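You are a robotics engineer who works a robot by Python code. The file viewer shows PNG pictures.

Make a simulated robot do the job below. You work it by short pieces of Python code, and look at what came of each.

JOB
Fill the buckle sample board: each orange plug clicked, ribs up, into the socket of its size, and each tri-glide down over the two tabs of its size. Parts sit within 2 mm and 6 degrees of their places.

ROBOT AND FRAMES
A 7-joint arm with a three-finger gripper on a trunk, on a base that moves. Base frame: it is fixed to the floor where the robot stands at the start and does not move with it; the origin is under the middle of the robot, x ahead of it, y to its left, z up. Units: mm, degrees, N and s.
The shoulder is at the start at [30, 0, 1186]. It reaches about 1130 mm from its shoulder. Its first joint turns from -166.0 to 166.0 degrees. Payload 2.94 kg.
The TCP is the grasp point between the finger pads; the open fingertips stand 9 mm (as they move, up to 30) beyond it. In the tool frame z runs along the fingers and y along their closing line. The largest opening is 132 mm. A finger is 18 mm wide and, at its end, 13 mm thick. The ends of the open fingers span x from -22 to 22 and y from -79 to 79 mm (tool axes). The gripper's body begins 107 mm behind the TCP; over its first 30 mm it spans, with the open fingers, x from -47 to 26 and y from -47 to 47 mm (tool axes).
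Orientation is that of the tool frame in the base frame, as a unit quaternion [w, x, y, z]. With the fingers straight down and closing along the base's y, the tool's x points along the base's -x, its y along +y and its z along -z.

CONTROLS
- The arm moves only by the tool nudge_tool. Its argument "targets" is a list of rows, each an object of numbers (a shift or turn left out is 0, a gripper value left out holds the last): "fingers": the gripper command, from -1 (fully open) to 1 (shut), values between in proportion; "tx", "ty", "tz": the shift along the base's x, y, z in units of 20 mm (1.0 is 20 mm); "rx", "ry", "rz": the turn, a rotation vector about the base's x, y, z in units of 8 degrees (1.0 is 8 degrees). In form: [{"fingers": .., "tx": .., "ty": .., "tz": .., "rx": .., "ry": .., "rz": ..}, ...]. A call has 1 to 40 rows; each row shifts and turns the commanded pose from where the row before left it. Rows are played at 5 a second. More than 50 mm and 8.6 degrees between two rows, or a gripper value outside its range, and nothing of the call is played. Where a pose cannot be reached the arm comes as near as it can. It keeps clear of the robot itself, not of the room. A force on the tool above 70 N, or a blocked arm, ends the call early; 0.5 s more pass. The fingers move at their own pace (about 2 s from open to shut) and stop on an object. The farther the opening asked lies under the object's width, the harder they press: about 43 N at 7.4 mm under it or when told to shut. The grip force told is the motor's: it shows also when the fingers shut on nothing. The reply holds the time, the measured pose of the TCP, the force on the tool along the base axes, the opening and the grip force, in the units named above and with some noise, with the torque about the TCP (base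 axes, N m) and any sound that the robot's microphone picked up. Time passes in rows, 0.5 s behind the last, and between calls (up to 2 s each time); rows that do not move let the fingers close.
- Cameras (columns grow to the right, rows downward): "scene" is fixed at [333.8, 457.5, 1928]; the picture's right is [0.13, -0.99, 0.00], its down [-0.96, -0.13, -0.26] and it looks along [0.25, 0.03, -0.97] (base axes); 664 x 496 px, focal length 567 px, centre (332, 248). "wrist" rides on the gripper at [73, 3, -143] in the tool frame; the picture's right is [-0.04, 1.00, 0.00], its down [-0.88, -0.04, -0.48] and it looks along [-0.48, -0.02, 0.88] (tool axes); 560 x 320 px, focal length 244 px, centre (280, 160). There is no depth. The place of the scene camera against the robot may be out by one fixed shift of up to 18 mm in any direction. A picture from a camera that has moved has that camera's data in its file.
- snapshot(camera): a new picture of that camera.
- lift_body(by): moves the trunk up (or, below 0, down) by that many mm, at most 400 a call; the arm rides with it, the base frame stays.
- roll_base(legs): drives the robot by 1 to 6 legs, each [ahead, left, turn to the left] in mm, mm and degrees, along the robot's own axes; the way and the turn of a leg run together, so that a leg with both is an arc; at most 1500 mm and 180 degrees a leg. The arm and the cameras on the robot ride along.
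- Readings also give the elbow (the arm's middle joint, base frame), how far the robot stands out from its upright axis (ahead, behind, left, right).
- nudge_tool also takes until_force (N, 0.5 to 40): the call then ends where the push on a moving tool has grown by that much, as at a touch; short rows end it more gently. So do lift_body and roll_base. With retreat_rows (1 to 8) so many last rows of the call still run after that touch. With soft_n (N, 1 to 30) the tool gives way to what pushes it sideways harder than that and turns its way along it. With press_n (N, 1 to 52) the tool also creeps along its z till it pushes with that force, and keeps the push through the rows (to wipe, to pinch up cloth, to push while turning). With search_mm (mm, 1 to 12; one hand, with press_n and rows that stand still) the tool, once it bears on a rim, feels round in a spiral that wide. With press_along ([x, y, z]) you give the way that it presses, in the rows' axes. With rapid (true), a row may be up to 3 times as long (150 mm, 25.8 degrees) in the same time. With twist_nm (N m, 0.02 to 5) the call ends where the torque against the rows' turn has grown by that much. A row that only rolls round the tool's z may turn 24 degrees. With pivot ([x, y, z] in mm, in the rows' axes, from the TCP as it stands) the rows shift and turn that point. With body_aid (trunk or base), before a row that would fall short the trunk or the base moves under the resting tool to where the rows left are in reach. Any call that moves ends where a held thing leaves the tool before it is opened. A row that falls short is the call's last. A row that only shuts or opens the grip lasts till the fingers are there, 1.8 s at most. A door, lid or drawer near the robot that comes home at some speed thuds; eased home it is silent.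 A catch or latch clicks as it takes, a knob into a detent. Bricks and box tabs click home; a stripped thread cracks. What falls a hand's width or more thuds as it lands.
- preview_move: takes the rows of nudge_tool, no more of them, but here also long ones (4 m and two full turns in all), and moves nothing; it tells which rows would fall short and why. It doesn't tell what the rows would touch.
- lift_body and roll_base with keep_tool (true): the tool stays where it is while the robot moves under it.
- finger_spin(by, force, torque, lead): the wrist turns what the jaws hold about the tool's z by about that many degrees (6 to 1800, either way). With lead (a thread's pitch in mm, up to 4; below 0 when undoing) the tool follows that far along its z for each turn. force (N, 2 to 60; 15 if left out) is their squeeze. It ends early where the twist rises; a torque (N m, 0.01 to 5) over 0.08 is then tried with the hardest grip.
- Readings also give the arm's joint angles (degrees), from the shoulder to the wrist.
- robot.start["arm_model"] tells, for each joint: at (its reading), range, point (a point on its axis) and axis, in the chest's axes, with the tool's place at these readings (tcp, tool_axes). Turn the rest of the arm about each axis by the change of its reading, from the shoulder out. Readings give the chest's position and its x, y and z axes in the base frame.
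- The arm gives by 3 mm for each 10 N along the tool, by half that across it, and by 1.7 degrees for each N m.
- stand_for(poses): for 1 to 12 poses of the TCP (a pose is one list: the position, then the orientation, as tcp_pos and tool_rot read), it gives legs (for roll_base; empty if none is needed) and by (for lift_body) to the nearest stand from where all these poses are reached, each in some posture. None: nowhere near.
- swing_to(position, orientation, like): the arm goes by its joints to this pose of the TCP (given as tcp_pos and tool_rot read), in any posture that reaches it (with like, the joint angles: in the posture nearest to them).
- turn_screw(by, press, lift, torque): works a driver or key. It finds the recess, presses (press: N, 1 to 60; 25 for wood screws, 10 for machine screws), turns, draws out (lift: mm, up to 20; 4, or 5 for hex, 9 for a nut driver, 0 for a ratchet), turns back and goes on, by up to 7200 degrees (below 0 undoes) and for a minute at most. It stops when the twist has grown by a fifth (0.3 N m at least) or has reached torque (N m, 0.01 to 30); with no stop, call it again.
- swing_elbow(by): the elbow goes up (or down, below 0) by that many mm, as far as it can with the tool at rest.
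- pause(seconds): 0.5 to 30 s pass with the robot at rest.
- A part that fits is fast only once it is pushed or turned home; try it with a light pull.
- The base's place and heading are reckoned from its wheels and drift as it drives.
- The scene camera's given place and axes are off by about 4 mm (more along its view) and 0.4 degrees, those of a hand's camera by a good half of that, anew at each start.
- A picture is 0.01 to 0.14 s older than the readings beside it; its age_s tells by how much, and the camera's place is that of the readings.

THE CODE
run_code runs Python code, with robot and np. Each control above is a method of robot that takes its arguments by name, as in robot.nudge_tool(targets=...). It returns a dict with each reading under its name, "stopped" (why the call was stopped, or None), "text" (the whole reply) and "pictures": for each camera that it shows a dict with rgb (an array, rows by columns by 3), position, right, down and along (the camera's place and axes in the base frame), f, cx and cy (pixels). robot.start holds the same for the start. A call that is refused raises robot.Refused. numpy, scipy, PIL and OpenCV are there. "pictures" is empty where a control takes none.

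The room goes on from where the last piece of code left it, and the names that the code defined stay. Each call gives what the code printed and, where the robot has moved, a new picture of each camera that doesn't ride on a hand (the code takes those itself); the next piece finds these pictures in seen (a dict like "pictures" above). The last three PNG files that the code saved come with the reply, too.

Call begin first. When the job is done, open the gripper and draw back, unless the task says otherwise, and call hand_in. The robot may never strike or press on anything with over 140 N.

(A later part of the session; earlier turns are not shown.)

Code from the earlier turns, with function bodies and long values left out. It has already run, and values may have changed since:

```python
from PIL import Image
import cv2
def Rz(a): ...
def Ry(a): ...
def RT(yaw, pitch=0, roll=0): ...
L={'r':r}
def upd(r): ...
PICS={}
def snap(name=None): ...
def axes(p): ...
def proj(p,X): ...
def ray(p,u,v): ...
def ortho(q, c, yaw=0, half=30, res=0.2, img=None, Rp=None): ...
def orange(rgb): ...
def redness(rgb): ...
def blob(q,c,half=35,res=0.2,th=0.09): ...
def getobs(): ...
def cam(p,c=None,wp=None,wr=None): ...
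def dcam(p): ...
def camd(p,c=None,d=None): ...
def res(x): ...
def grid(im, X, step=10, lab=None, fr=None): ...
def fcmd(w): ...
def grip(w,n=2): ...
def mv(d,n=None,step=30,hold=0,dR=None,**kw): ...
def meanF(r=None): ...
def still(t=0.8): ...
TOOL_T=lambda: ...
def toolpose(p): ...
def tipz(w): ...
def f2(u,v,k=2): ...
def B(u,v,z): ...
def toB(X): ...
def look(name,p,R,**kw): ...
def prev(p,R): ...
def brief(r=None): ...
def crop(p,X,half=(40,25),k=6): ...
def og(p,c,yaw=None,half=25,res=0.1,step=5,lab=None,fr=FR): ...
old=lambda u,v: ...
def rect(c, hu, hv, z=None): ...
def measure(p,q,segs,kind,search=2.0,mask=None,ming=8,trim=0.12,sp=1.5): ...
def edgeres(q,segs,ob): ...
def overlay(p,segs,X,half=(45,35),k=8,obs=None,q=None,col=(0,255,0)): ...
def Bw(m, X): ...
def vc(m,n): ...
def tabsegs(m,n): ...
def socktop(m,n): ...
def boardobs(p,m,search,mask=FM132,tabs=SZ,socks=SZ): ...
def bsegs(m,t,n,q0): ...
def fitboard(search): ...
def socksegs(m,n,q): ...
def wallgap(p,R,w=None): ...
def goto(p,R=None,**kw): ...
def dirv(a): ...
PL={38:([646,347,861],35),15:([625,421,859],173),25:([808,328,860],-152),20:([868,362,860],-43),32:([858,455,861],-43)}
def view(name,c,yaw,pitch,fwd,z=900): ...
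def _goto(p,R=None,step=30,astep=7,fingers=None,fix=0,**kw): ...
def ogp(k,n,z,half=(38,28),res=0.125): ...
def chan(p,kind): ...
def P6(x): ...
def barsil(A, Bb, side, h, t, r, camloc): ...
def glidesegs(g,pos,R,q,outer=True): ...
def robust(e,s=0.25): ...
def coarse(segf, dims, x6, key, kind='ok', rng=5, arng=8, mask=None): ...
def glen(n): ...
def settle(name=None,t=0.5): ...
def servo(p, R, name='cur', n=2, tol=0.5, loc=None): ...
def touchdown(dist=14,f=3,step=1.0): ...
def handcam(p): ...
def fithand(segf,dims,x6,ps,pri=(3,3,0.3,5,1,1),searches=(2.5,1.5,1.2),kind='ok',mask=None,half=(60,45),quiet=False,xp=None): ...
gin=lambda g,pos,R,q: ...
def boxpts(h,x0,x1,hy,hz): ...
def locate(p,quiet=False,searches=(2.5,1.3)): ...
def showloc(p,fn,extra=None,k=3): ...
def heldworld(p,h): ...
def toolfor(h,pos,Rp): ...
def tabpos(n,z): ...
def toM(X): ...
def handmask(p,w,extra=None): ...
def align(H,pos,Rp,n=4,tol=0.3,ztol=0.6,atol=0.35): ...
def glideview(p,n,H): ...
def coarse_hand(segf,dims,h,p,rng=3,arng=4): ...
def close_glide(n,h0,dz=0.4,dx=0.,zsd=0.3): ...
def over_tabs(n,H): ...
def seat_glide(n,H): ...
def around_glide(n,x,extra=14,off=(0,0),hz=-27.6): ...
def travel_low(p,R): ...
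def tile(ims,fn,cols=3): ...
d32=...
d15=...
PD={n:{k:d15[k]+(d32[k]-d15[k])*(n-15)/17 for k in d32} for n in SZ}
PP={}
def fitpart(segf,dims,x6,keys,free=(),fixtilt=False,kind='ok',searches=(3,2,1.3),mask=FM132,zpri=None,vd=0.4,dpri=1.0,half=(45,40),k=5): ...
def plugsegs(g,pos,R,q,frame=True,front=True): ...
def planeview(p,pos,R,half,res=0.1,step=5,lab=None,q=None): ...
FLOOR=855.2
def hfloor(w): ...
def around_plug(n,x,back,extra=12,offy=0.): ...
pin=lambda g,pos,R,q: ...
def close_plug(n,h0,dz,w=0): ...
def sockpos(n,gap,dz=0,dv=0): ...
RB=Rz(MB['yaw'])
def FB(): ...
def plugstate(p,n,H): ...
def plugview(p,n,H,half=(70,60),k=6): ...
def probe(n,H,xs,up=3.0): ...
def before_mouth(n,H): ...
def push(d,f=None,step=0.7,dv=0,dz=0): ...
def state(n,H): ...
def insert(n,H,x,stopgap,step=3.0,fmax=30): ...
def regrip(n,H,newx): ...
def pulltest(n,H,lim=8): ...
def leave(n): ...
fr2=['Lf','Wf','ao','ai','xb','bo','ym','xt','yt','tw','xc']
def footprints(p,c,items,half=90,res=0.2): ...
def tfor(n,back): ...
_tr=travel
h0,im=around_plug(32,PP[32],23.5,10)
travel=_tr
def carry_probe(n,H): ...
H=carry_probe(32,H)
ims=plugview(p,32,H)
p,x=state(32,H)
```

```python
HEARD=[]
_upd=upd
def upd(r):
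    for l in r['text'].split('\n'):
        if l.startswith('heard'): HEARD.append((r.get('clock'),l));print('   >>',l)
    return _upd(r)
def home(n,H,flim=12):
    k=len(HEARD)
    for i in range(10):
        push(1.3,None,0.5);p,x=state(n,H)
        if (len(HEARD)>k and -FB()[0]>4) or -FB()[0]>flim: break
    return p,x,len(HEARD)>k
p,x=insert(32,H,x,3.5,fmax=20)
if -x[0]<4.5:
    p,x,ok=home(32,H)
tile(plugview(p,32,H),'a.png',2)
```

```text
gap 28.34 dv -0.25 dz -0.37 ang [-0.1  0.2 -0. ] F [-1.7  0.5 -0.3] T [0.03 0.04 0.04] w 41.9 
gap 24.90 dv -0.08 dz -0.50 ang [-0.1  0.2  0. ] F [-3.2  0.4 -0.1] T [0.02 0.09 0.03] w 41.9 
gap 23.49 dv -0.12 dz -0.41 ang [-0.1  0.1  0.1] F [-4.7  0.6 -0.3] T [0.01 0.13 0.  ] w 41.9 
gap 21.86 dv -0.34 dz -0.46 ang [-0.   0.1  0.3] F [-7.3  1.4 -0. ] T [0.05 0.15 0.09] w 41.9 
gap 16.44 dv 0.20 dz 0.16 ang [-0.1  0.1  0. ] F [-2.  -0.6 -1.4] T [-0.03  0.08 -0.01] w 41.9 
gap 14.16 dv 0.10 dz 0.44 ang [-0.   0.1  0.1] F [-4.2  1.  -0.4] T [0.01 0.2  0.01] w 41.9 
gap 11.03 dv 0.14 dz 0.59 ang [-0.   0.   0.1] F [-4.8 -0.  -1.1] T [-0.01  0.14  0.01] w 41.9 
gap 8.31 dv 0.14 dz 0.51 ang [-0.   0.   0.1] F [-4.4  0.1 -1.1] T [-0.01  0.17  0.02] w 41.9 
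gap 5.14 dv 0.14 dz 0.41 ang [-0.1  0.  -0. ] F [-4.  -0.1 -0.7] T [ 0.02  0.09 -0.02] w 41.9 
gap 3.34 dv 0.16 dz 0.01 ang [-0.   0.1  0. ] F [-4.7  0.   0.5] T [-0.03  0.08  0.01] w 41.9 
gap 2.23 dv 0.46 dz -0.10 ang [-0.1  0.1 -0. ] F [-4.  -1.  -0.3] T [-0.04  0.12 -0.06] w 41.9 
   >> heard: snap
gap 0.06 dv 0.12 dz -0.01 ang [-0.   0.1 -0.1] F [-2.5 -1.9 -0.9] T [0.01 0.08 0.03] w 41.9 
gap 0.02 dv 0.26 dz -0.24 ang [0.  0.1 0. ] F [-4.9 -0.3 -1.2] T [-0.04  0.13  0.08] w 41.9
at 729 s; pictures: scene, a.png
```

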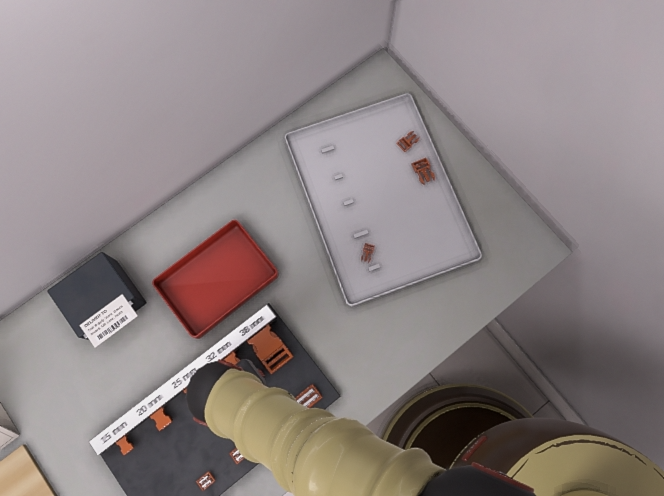

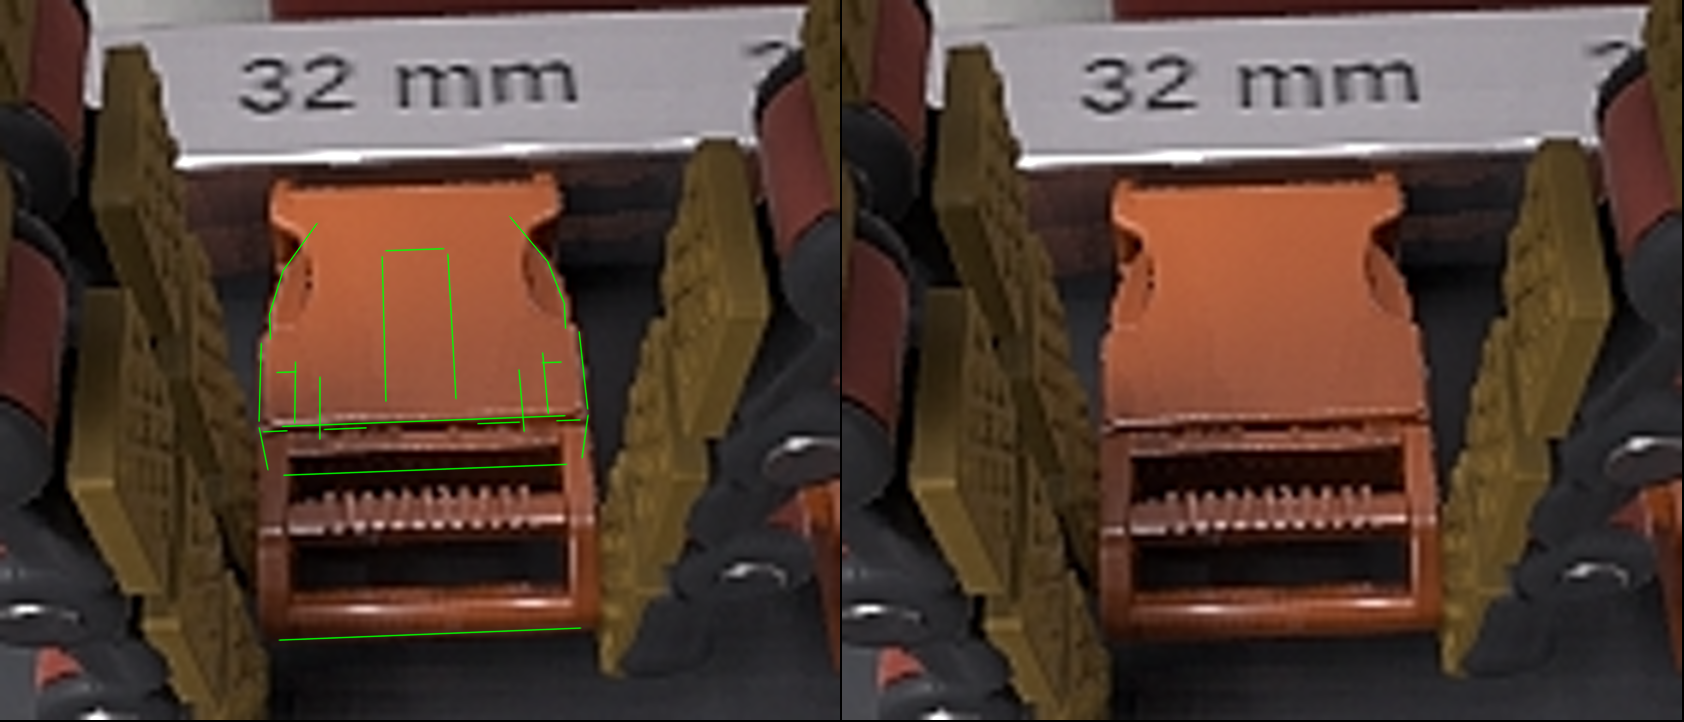

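```python
assert pulltest(32,H,7)
tile(leave(32),'b.png',2)
h0,im=around_plug(20,PP[20],23.2,9)
assert L['r']['tcp_pos'][2]<886
H,ims=close_plug(20,h0,0.0);tile([im]+ims,'a.png',2)
```

```text
gap 0.03 dv 0.25 dz -0.17 ang [ 0.1  0.2 -0.1] F [-1.1  1.3 -1.3] T [-0.    0.06  0.07] w 41.9 
gap 0.03 dv 0.35 dz -0.02 ang [ 0.1  0.2 -0.3] F [3.8 1.7 0.5] T [0.03 0.07 0.09] w 41.9 
gap 0.06 dv 0.19 dz 0.05 ang [ 0.   0.2 -0.4] F [ 8.1  1.3 -3.3] T [-0.07 -0.04  0.09] w 41.9 
gap 0.06 dv 0.32 dz 0.08 ang [ 0.   0.2 -0.4] F [ 2.2  1.7 -1.4] T [ 0.11 -0.07  0.07] w 41.9 
holds True
hand [ 23.14  -0.1  -43.11  -0.3   -0.     2.45] sd [0.16 0.05 0.26 0.24 0.1  0.1 ] n 68 rms 0.91
t 754.9 p [851.3, 379.3, 883.4] B [ 869.9 -334.5  883.4] ypr [-42.3   0.1   0.3] F [0.5, 0.4, -0.2] T [-0.02, 0.01, 0.0] w 34.9 g 0.1 ['mean force: [0.0, 0.16, 0.31]']
touch True [851.72 380.97 884.12]
hand [ 23.84  -0.47 -24.96   0.33  -0.01   2.4 ] sd [0.13 0.06 0.18 0.26 0.1  0.1 ] n 73 rms 0.89
hand [ 23.85  -0.61 -24.92   0.82  -0.01   2.36] sd [0.09 0.09 0.1  0.36 0.1  0.1 ] n 128 rms 0.81
t 757.1 p [850.2, 379.2, 882.6] B [ 869.  -333.8  882.6] ypr [-42.3   0.    0.3] F [-0.1, 0.5, -0.8] T [0.02, 0.02, 0.01] w 26.4 g 35.5 ['mean force: [-0.15, 0.23, 0.09]']
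hand [ 22.99   0.36 -24.91  -1.24  -0.01   2.34] sd [0.08 0.1  0.05 0.39 0.1  0.1 ] n 63 rms 0.94
t 759.5 p [851.7, 378.9, 908.0] B [ 869.9 -335.1  908. ] ypr [-42.3   0.    0.3] F [-0.3, 0.2, 0.2] T [0.0, 0.03, 0.01] w 26.4 g 36.1 ['mean force: [0.1, 0.04, -0.23]']
hand [ 22.93   0.06 -24.91  -0.16  -0.02   2.3 ] sd [0.08 0.08 0.05 0.37 0.1  0.1 ] n 132 rms 0.76
hand [ 22.98  -0.51 -23.38   0.58  -0.18   2.75] sd [0.43 0.09 0.73 0.36 0.74 0.68] n 128 rms 0.73
hand [ 23.3    0.06 -25.59  -0.23  -0.43   0.41] sd [0.39 0.08 0.69 0.37 0.75 0.71] n 66 rms 0.69
at 760 s; pictures: scene, b.png, a.png
```

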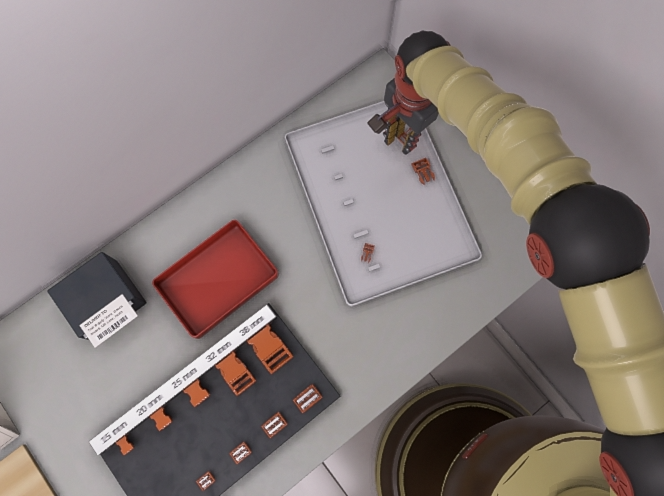

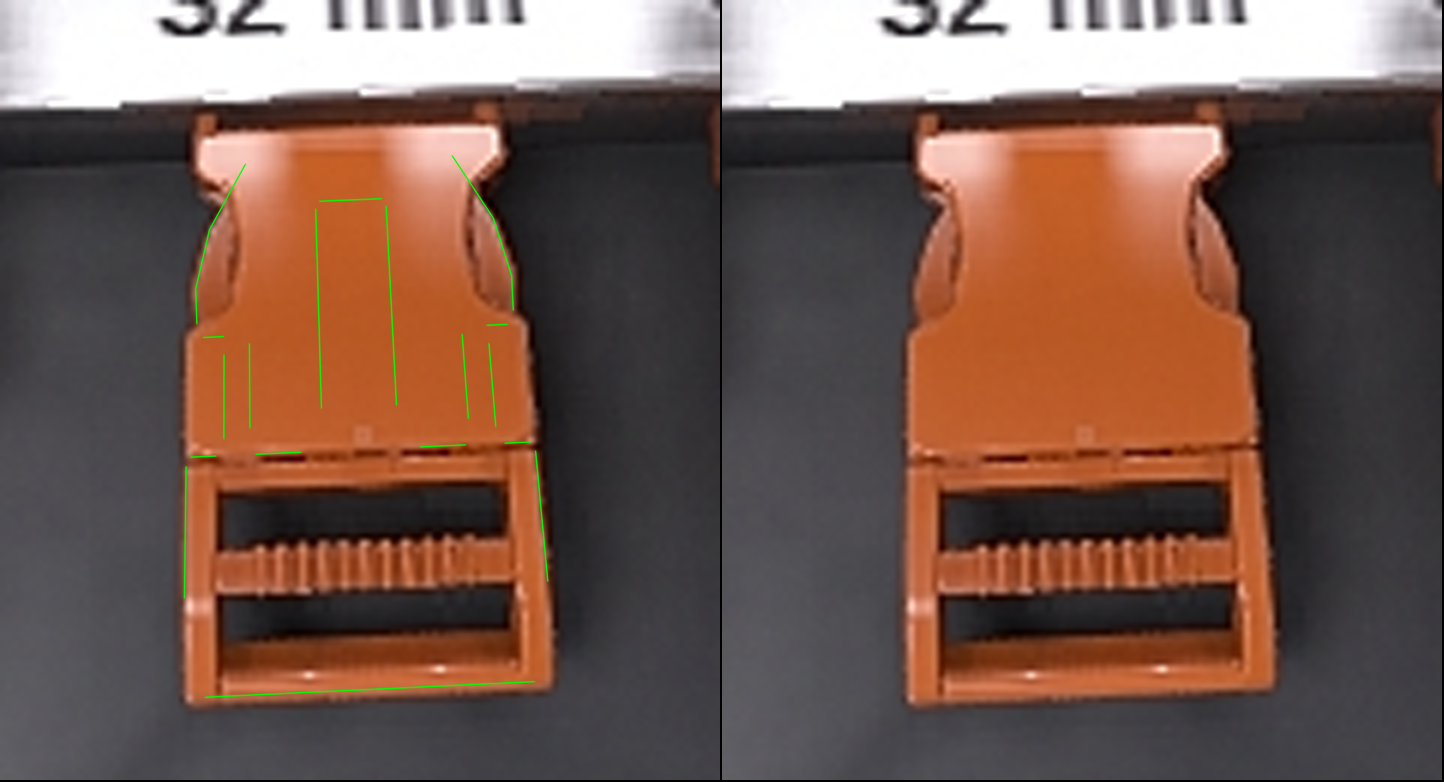

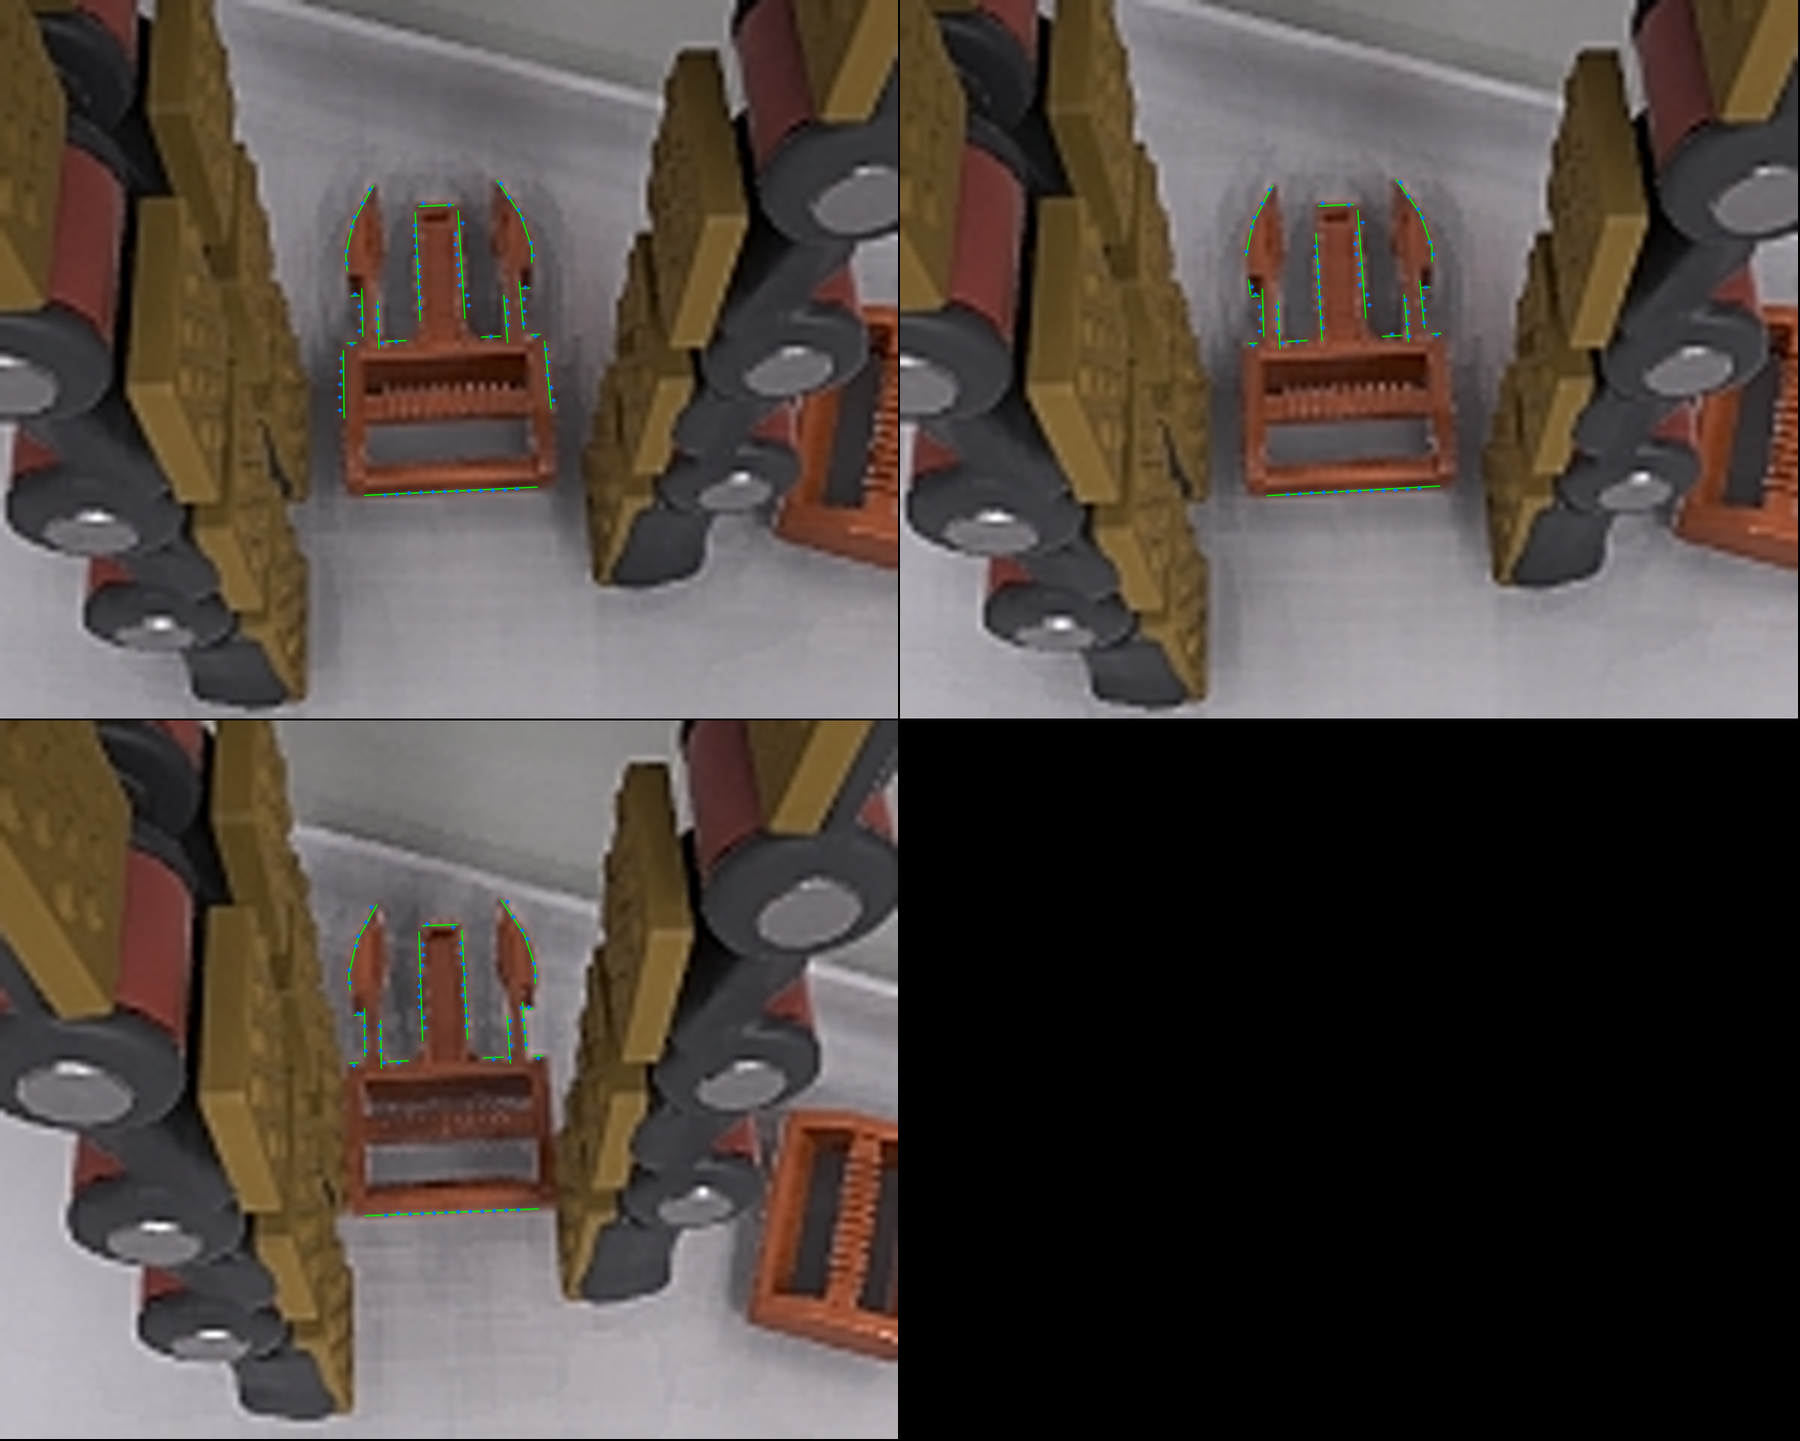

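```python
H=carry_probe(20,H)
p=before_mouth(20,H);ims=plugview(p,20,H,(50,45),8)
push(7.0,3);p,x=state(20,H)
tile(ims+plugview(p,20,H,(50,45),8),'a.png',2)
```

```text
loc [ 0.78 -0.23 -0.26 -0.01  0.01 -0.02] sd [0.13 0.13 0.1 ] n 229 rms 0.59
(array([-20.7241,  -0.0574,  19.8964]), array([ 0.0041, -0.1119, -2.9724]))
 err [-0.54  1.51 -0.49] ang [ 0.12 -0.01 -0.  ] d [ 0.12  0.34 -0.06] F [ 0.22 -0.07  0.04]
 err [-0.13  0.61 -0.51] ang [ 0.05 -0.01 -0.  ] d [ 0.6  -0.37  0.35] F [-0.49 -0.1  -0.08]
probe 22.259638414679916 True F [-0.5 -0.3  1.9] edge in plug frame [22.16  0.34 -2.9 ] expected z -2.7176470588235295
 err [-2.41  0.74 -0.03] ang [ 0.18 -0.    0.05] d [ 0.72  0.67 -0.3 ] F [-0.07  0.01  0.16]
 err [ 0.65 -0.26 -0.93] ang [0.19 0.03 0.02] d [1.01 0.55 0.22] F [-0.19  0.13 -0.22]
probe 8.027891524403975 True F [ 0.  -0.5  2.1] edge in plug frame [ 8.21 -1.06 -3.11] expected z -2.7176470588235295
offsets [ 0.02 -0.19] slope deg 0.86
hand [ 23.07   0.05 -25.15  -0.14  -0.02   1.69] sd [0.08 0.08 0.01 0.36 0.01 0.01] n 66 rms 0.74
 err [0.54 1.37 0.02] ang [-0.09 -0.13 -0.06] d [ 0.11 -0.15 -0.38] F [-0.07  0.13 -0.15]
 err [ 0.25 -0.45 -0.05] ang [ 0.02 -0.06 -0.05] d [ 1.26 -0.97  0.23] F [ 0.12 -0.11 -0.19]
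 err [ 0.26 -0.48 -0.  ] ang [ 0.01 -0.06 -0.05] d [ 1.24 -0.97  0.18] F [-0.15  0.01 -0.03]
 err [-0.26  0.56 -0.03] ang [-0.02 -0.12 -0.06] d [-0.15 -0.55 -0.26] F [0.42 0.18 0.03]
 err [-0.19 -0.55 -0.03] ang [-0.04 -0.04 -0.05] d [ 0.18 -0.08 -0.58] F [-0.5   0.   -0.25]
 err [0.32 0.29 0.01] ang [-0.01  0.01 -0.04] d [0.63 0.32 0.54] F [-0.46  0.27 -0.22]
gap 23.16 dv -0.65 dz 0.19 ang [ 0.1  0.1 -0. ] F [-0.2  0.5 -0. ] T [0.01 0.03 0.04] w 26.4
at 794 s; pictures: scene, a.png
```

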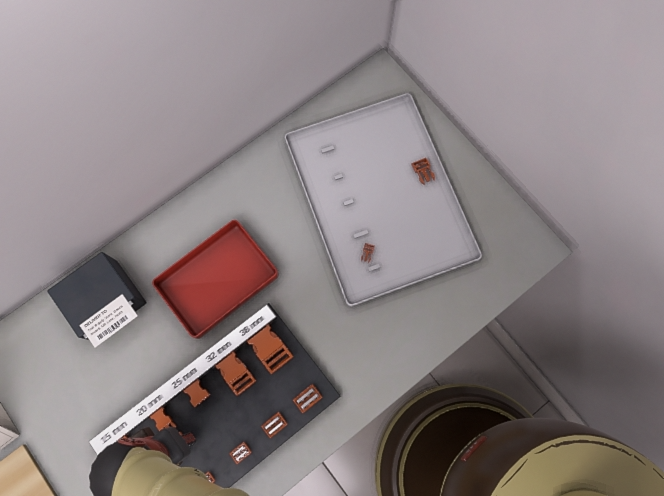

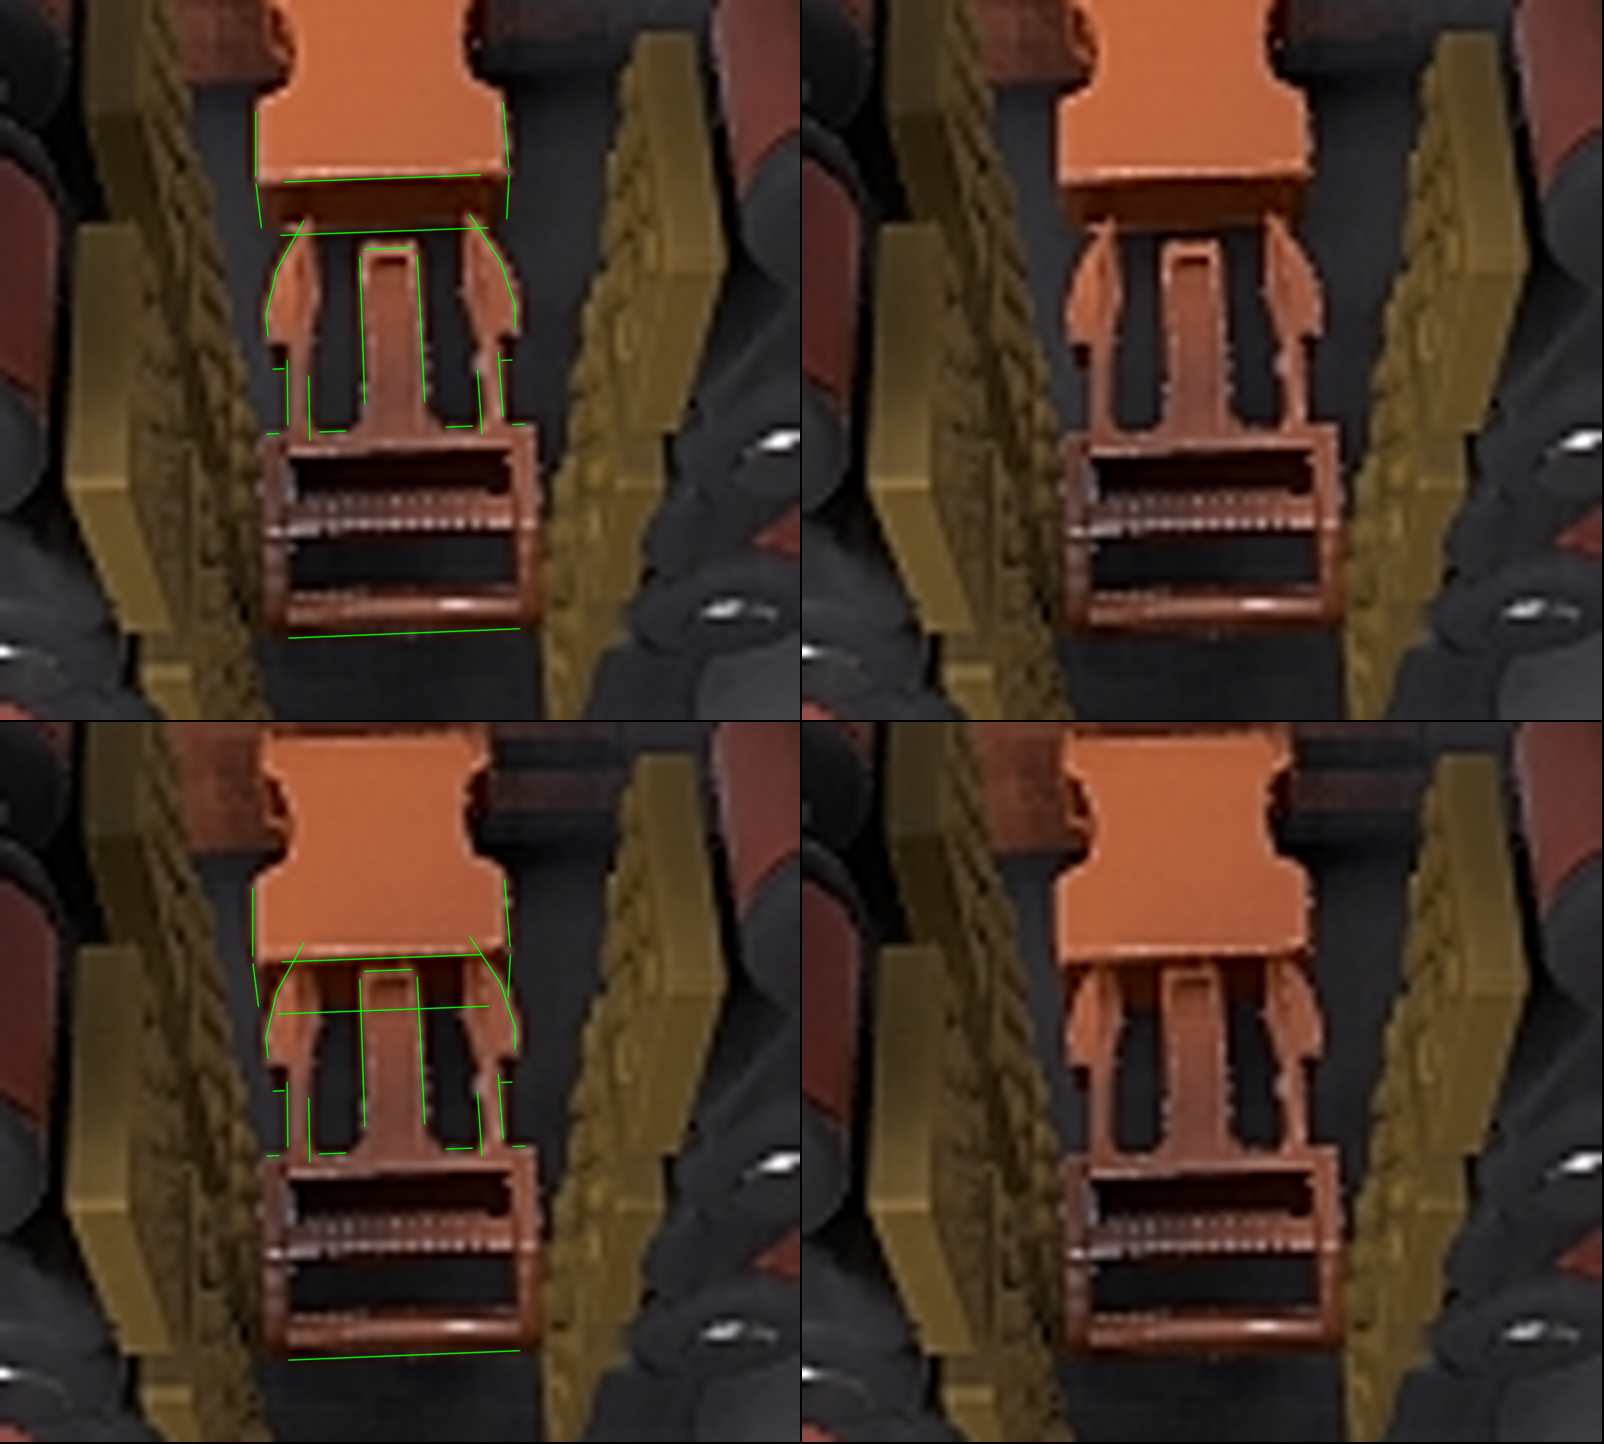

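```python
H[1]-=0.25;x[1]-=0.25
p,x=insert(20,H,x,3.5,step=2.5,fmax=14)
if -x[0]<4.5:
    p,x,ok=home(20,H,10)
tile(plugview(p,20,H,(50,45),8),'a.png',2)
```

```text
gap 21.12 dv -0.09 dz 0.08 ang [0. 0. 0.] F [-0.8 -0.1  0.1] T [-0.04  0.06  0.01] w 26.4 
gap 18.24 dv -0.32 dz 0.03 ang [0.1 0.  0.1] F [-1.8  0.2 -0.2] T [0.01 0.06 0.01] w 26.4 
gap 16.34 dv -0.28 dz -0.01 ang [0.1 0.  0.2] F [-3.4  0.3  0.2] T [0.03 0.07 0.03] w 26.4 
gap 13.49 dv -0.22 dz -0.27 ang [0.1 0.  0.1] F [-1.7  0.4  0.2] T [-0.01  0.02 -0.03] w 26.4 
gap 10.65 dv -0.15 dz -0.17 ang [ 0.1 -0.   0.1] F [-2.2  0.2  0.2] T [0.01 0.05 0.01] w 26.4 
gap 8.58 dv -0.19 dz -0.13 ang [ 0.1 -0.   0.1] F [-2.2  0.4 -0.1] T [0.02 0.06 0.02] w 26.4 
gap 6.56 dv -0.12 dz -0.01 ang [ 0.1 -0.   0.1] F [-2.6  0.3  0.4] T [-0.01  0.05 -0.01] w 26.4 
gap 3.45 dv -0.24 dz -0.29 ang [ 0.1 -0.   0.1] F [-2.   1.3  0.7] T [0.03 0.07 0.03] w 26.4 
gap 2.35 dv -0.23 dz -0.17 ang [0.1 0.  0.1] F [-2.   0.8  0.4] T [-0.    0.07  0.05] w 26.4 
gap 1.23 dv -0.16 dz 0.03 ang [0.1 0.  0.1] F [-1.9  1.   0.4] T [0.06 0.04 0.05] w 26.4 
   >> heard: snap
    ['heard: snap']
gap 0.12 dv -0.04 dz 0.32 ang [ 0.3 -0.1  0.1] F [-2.7  1.3  0.6] T [-0.06  0.01  0.13] w 26.4 
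gap 0.09 dv -0.02 dz 0.21 ang [ 0.4 -0.3  0.3] F [-6.9  1.5  1.2] T [-0.08  0.12  0.18] w 26.4
at 811 s; pictures: scene, a.png
```

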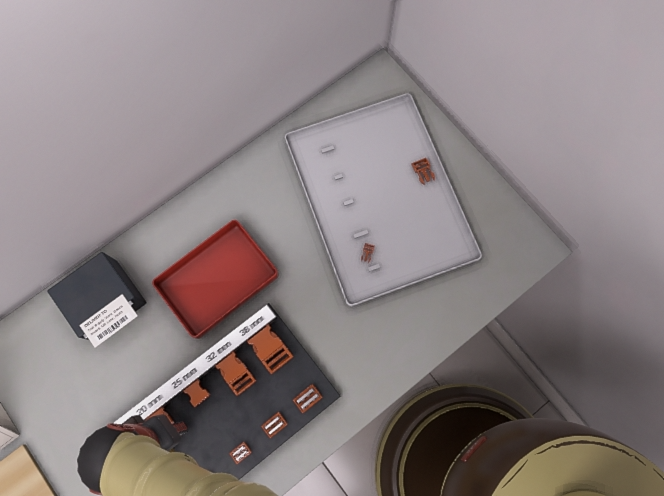

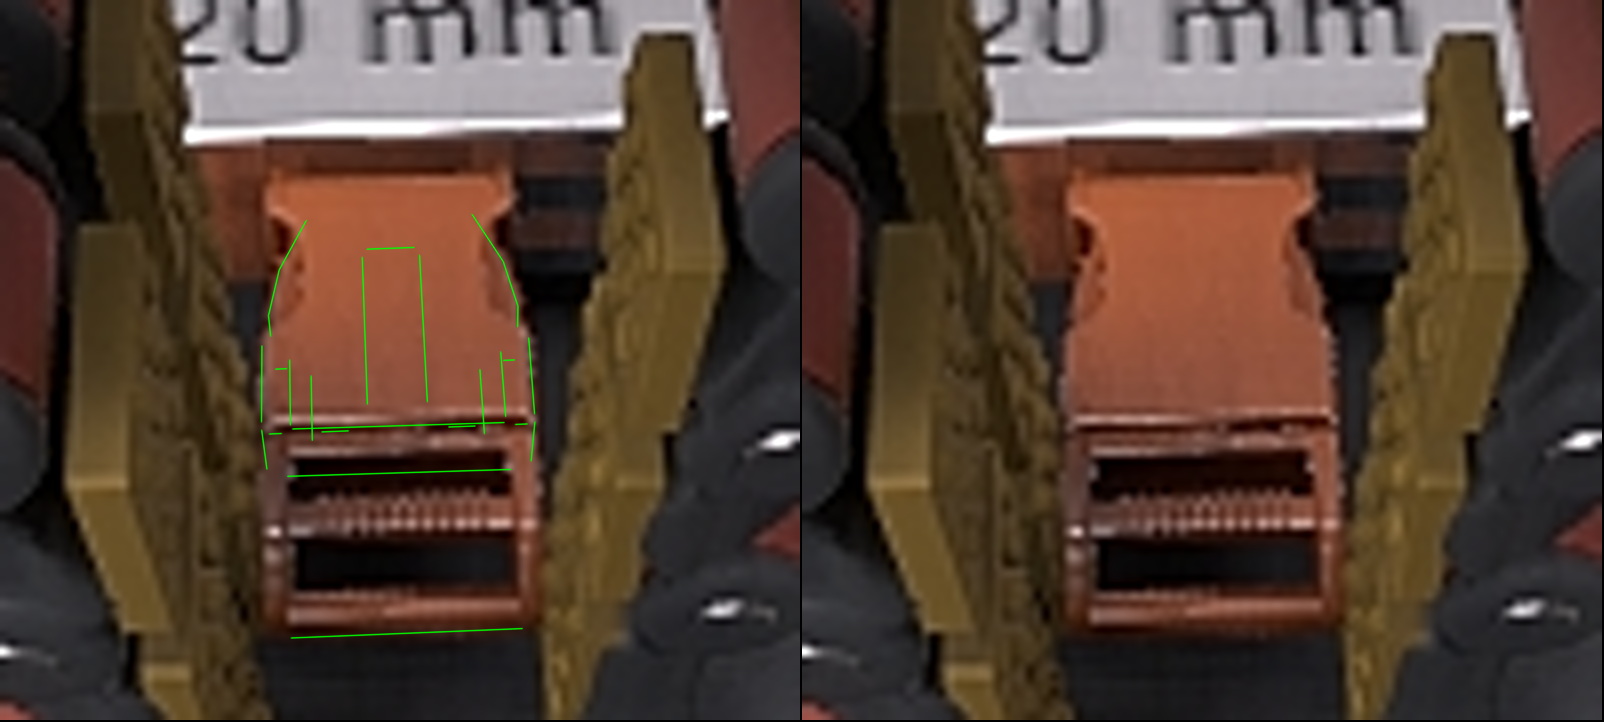

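```python
assert pulltest(20,H,5)
tile(leave(20),'b.png',2)
grip(60)
c=np.r_[PP[25][:2],0]-dirv(PP[25][3])*10;yaw=PP[25][3]+180
travel([c[0],c[1],915],RT(yaw),z=955)
PICS['R1']=settle()
look('R2',np.r_[(c+dirv(yaw)*25+dirv(yaw+90)*30)[:2],915],RT(yaw))
look('R3',np.r_[(c+dirv(yaw+90)*-5)[:2],915],RT(-60))
tile([og(PICS[k],c+[0,0,z],yaw,(40,45),0.15,5,'%s z%g'%(k,z),(c,yaw)) for z in (855.2,868.5) for k in ('R1','R2','R3')],'a.png',3)
```

```text
gap -0.00 dv -0.03 dz 0.20 ang [ 0.4 -0.1 -0.1] F [-1.   1.1  0.3] T [-0.09 -0.08  0.18] w 26.4 
gap -0.14 dv 0.04 dz 0.11 ang [ 0.3 -0.2 -0.3] F [ 3.4  0.4 -0.5] T [-0.08 -0.16  0.08] w 26.4 
gap -0.17 dv -0.19 dz 0.19 ang [ 0.3  0.  -0.4] F [ 6.8  0.  -3.3] T [-0.06 -0.12  0.07] w 26.4 
gap -0.18 dv -0.11 dz 0.12 ang [ 0.2 -0.1 -0.4] F [ 4.1 -0.3 -1. ] T [-0.1  -0.11  0.1 ] w 26.4 
holds True
at 837 s; pictures: scene, b.png, a.png
```

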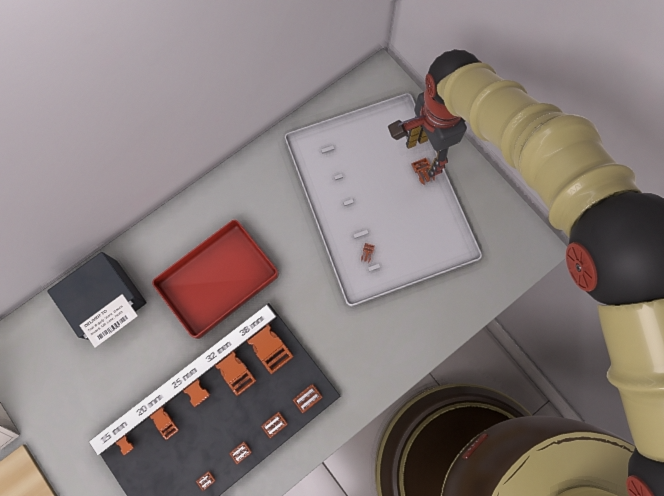

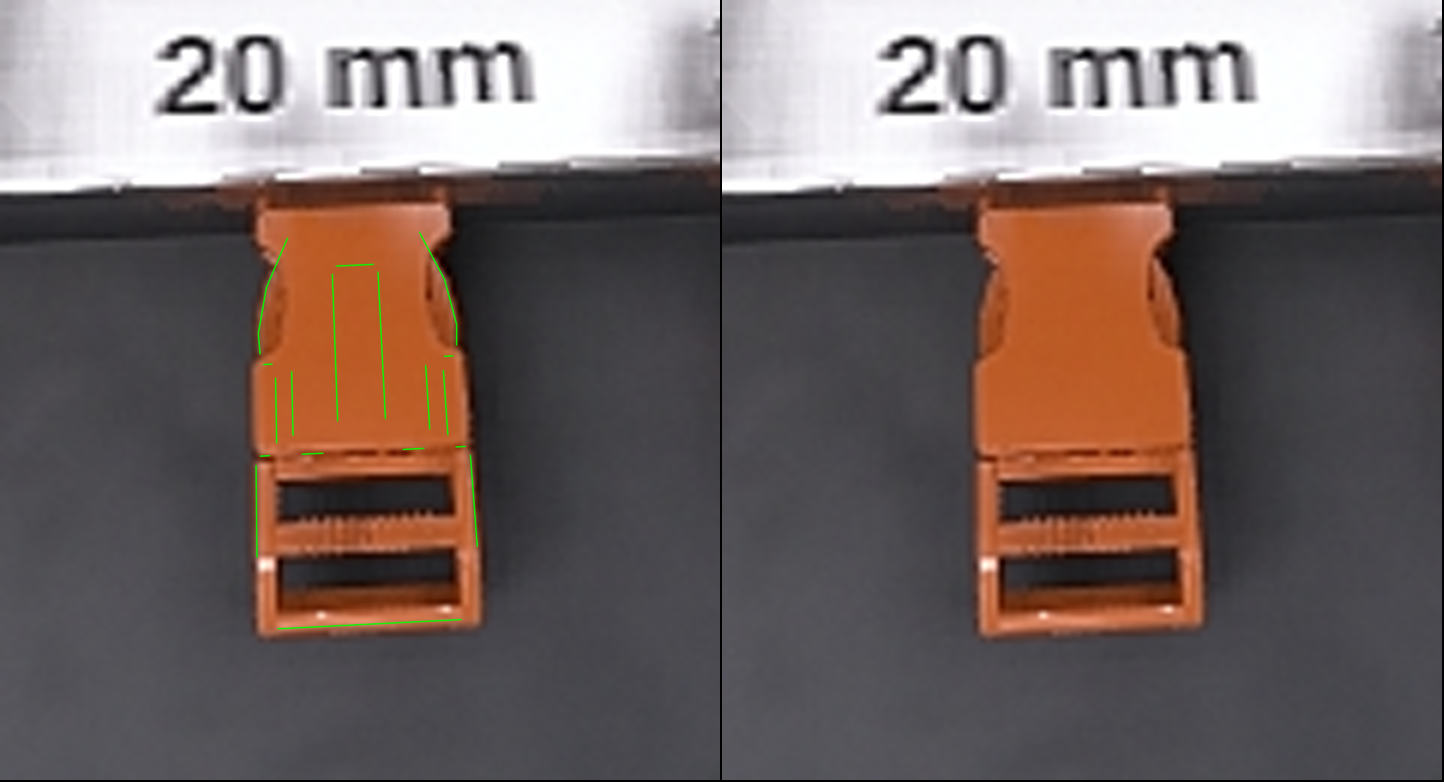

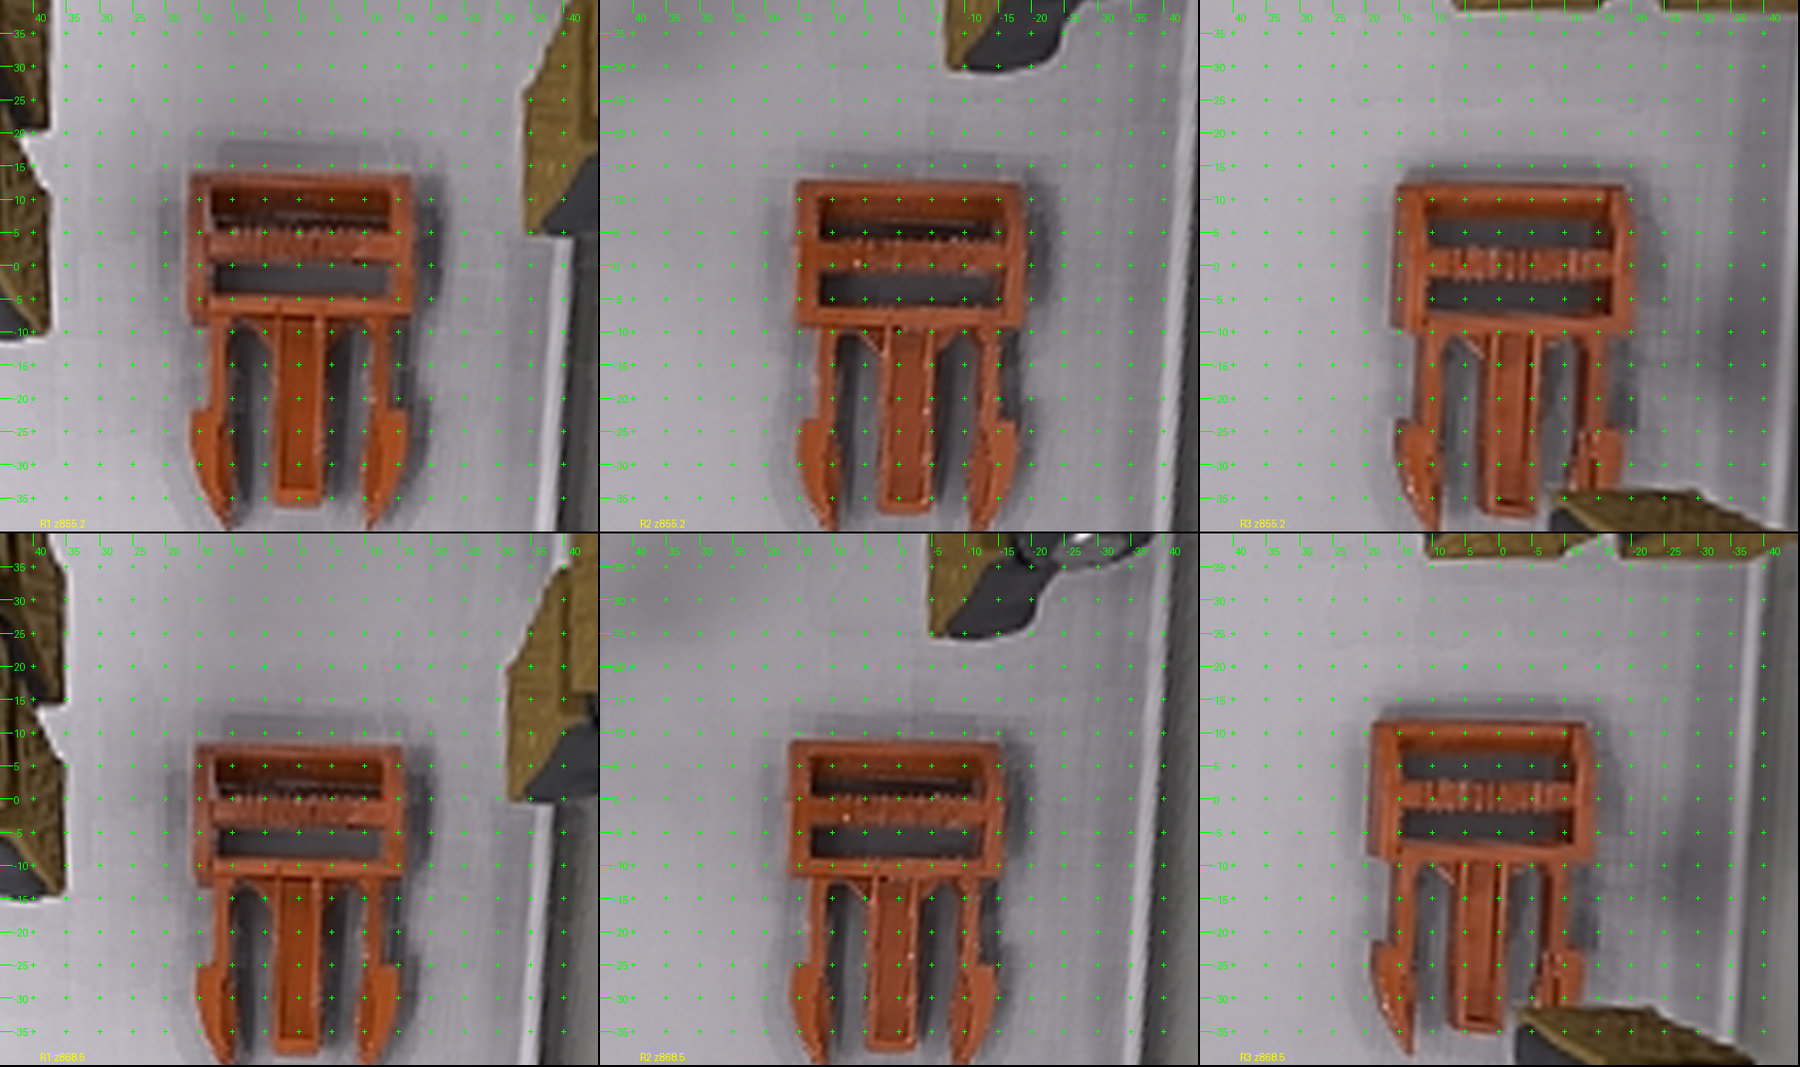

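```python
g=PD[25];goto(np.r_[(c+dirv(yaw+90)*10)[:2],915],RT(yaw));grip(41)
tgt=c+dirv(yaw)*2+dirv(yaw+90)*2.4
p=servo([tgt[0],tgt[1],903],RT(yaw),n=2,tol=0.6);t,_=toolpose(p)
want=np.array([-12,-2.4])
h=coarse_hand(plugsegs,g,[-12,-2.4,FLOOR+g['Tf']-t[2],180,0,2.45],p)
h,im=fithand(plugsegs,g,h,p,pri=(3,3,.3,5,.1,.1),kind='rn')
e=Rz(yaw)@np.r_[h[:2]-want,0]
if np.linalg.norm(e)>0.6: mv(e,n=2)
r=mv([0,0,886.3-t[2]],n=20,until_force=2.5);print(r['stopped']);p=settle('cur');brief();t,_=toolpose(p)
h,im=fithand(plugsegs,g,[-12,-2.4,FLOOR+g['Tf']-t[2],h[3],0,2.45],p,pri=(3,3,.3,5,.1,.1),kind='rn',half=(90,70));ims=[im]
if t[2]<888:
    grip(2*g['Wf']-7,3);brief();mv([0,0,28],n=6);p=settle('cur');brief()
    h,im=fithand(pin,g,h*[1,0,1,1,1,1],p,pri=(3,3,.3,5,.1,.1),kind='rn',half=(90,70));ims.append(im)
tile(ims,'a.png',2)
```

```text
hand [-12.2   -1.41 -42.2  180.07  -0.02   2.42] sd [0.09 0.05 0.23 0.19 0.1  0.1 ] n 98 rms 1.01
None
t 849.5 p [819.7, 336.8, 885.8] B [ 817.5 -342.2  885.8] ypr [30.3 -0.1  0.3] F [-0.1, -0.2, 0.1] T [-0.01, 0.04, 0.03] w 40.9 g 0.1 ['mean force: [0.25, -0.15, 0.39]']
hand [-12.17  -3.13 -26.15 179.05  -0.     2.42] sd [0.1  0.05 0.22 0.18 0.1  0.1 ] n 109 rms 1.09
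t 851.2 p [819.5, 336.9, 885.8] B [ 817.4 -342.   885.8] ypr [30.1 -0.1  0. ] F [-0.2, 0.6, 1.1] T [-0.02, 0.02, 0.01] w 32.7 g 33.5 ['mean force: [-0.07, -0.02, -0.11]']
t 853.3 p [819.5, 337.3, 913.6] B [ 817.7 -341.7  913.6] ypr [30.1 -0.1 -0.1] F [0.1, 0.6, -0.6] T [0.01, -0.02, 0.01] w 32.7 g 33.6 ['mean force: [-0.03, 0.12, 0.42]']
hand [-13.46  -0.13 -26.45 179.35  -0.     2.39] sd [0.09 0.07 0.22 0.25 0.1  0.1 ] n 90 rms 0.84
at 853 s; pictures: scene, a.png
```

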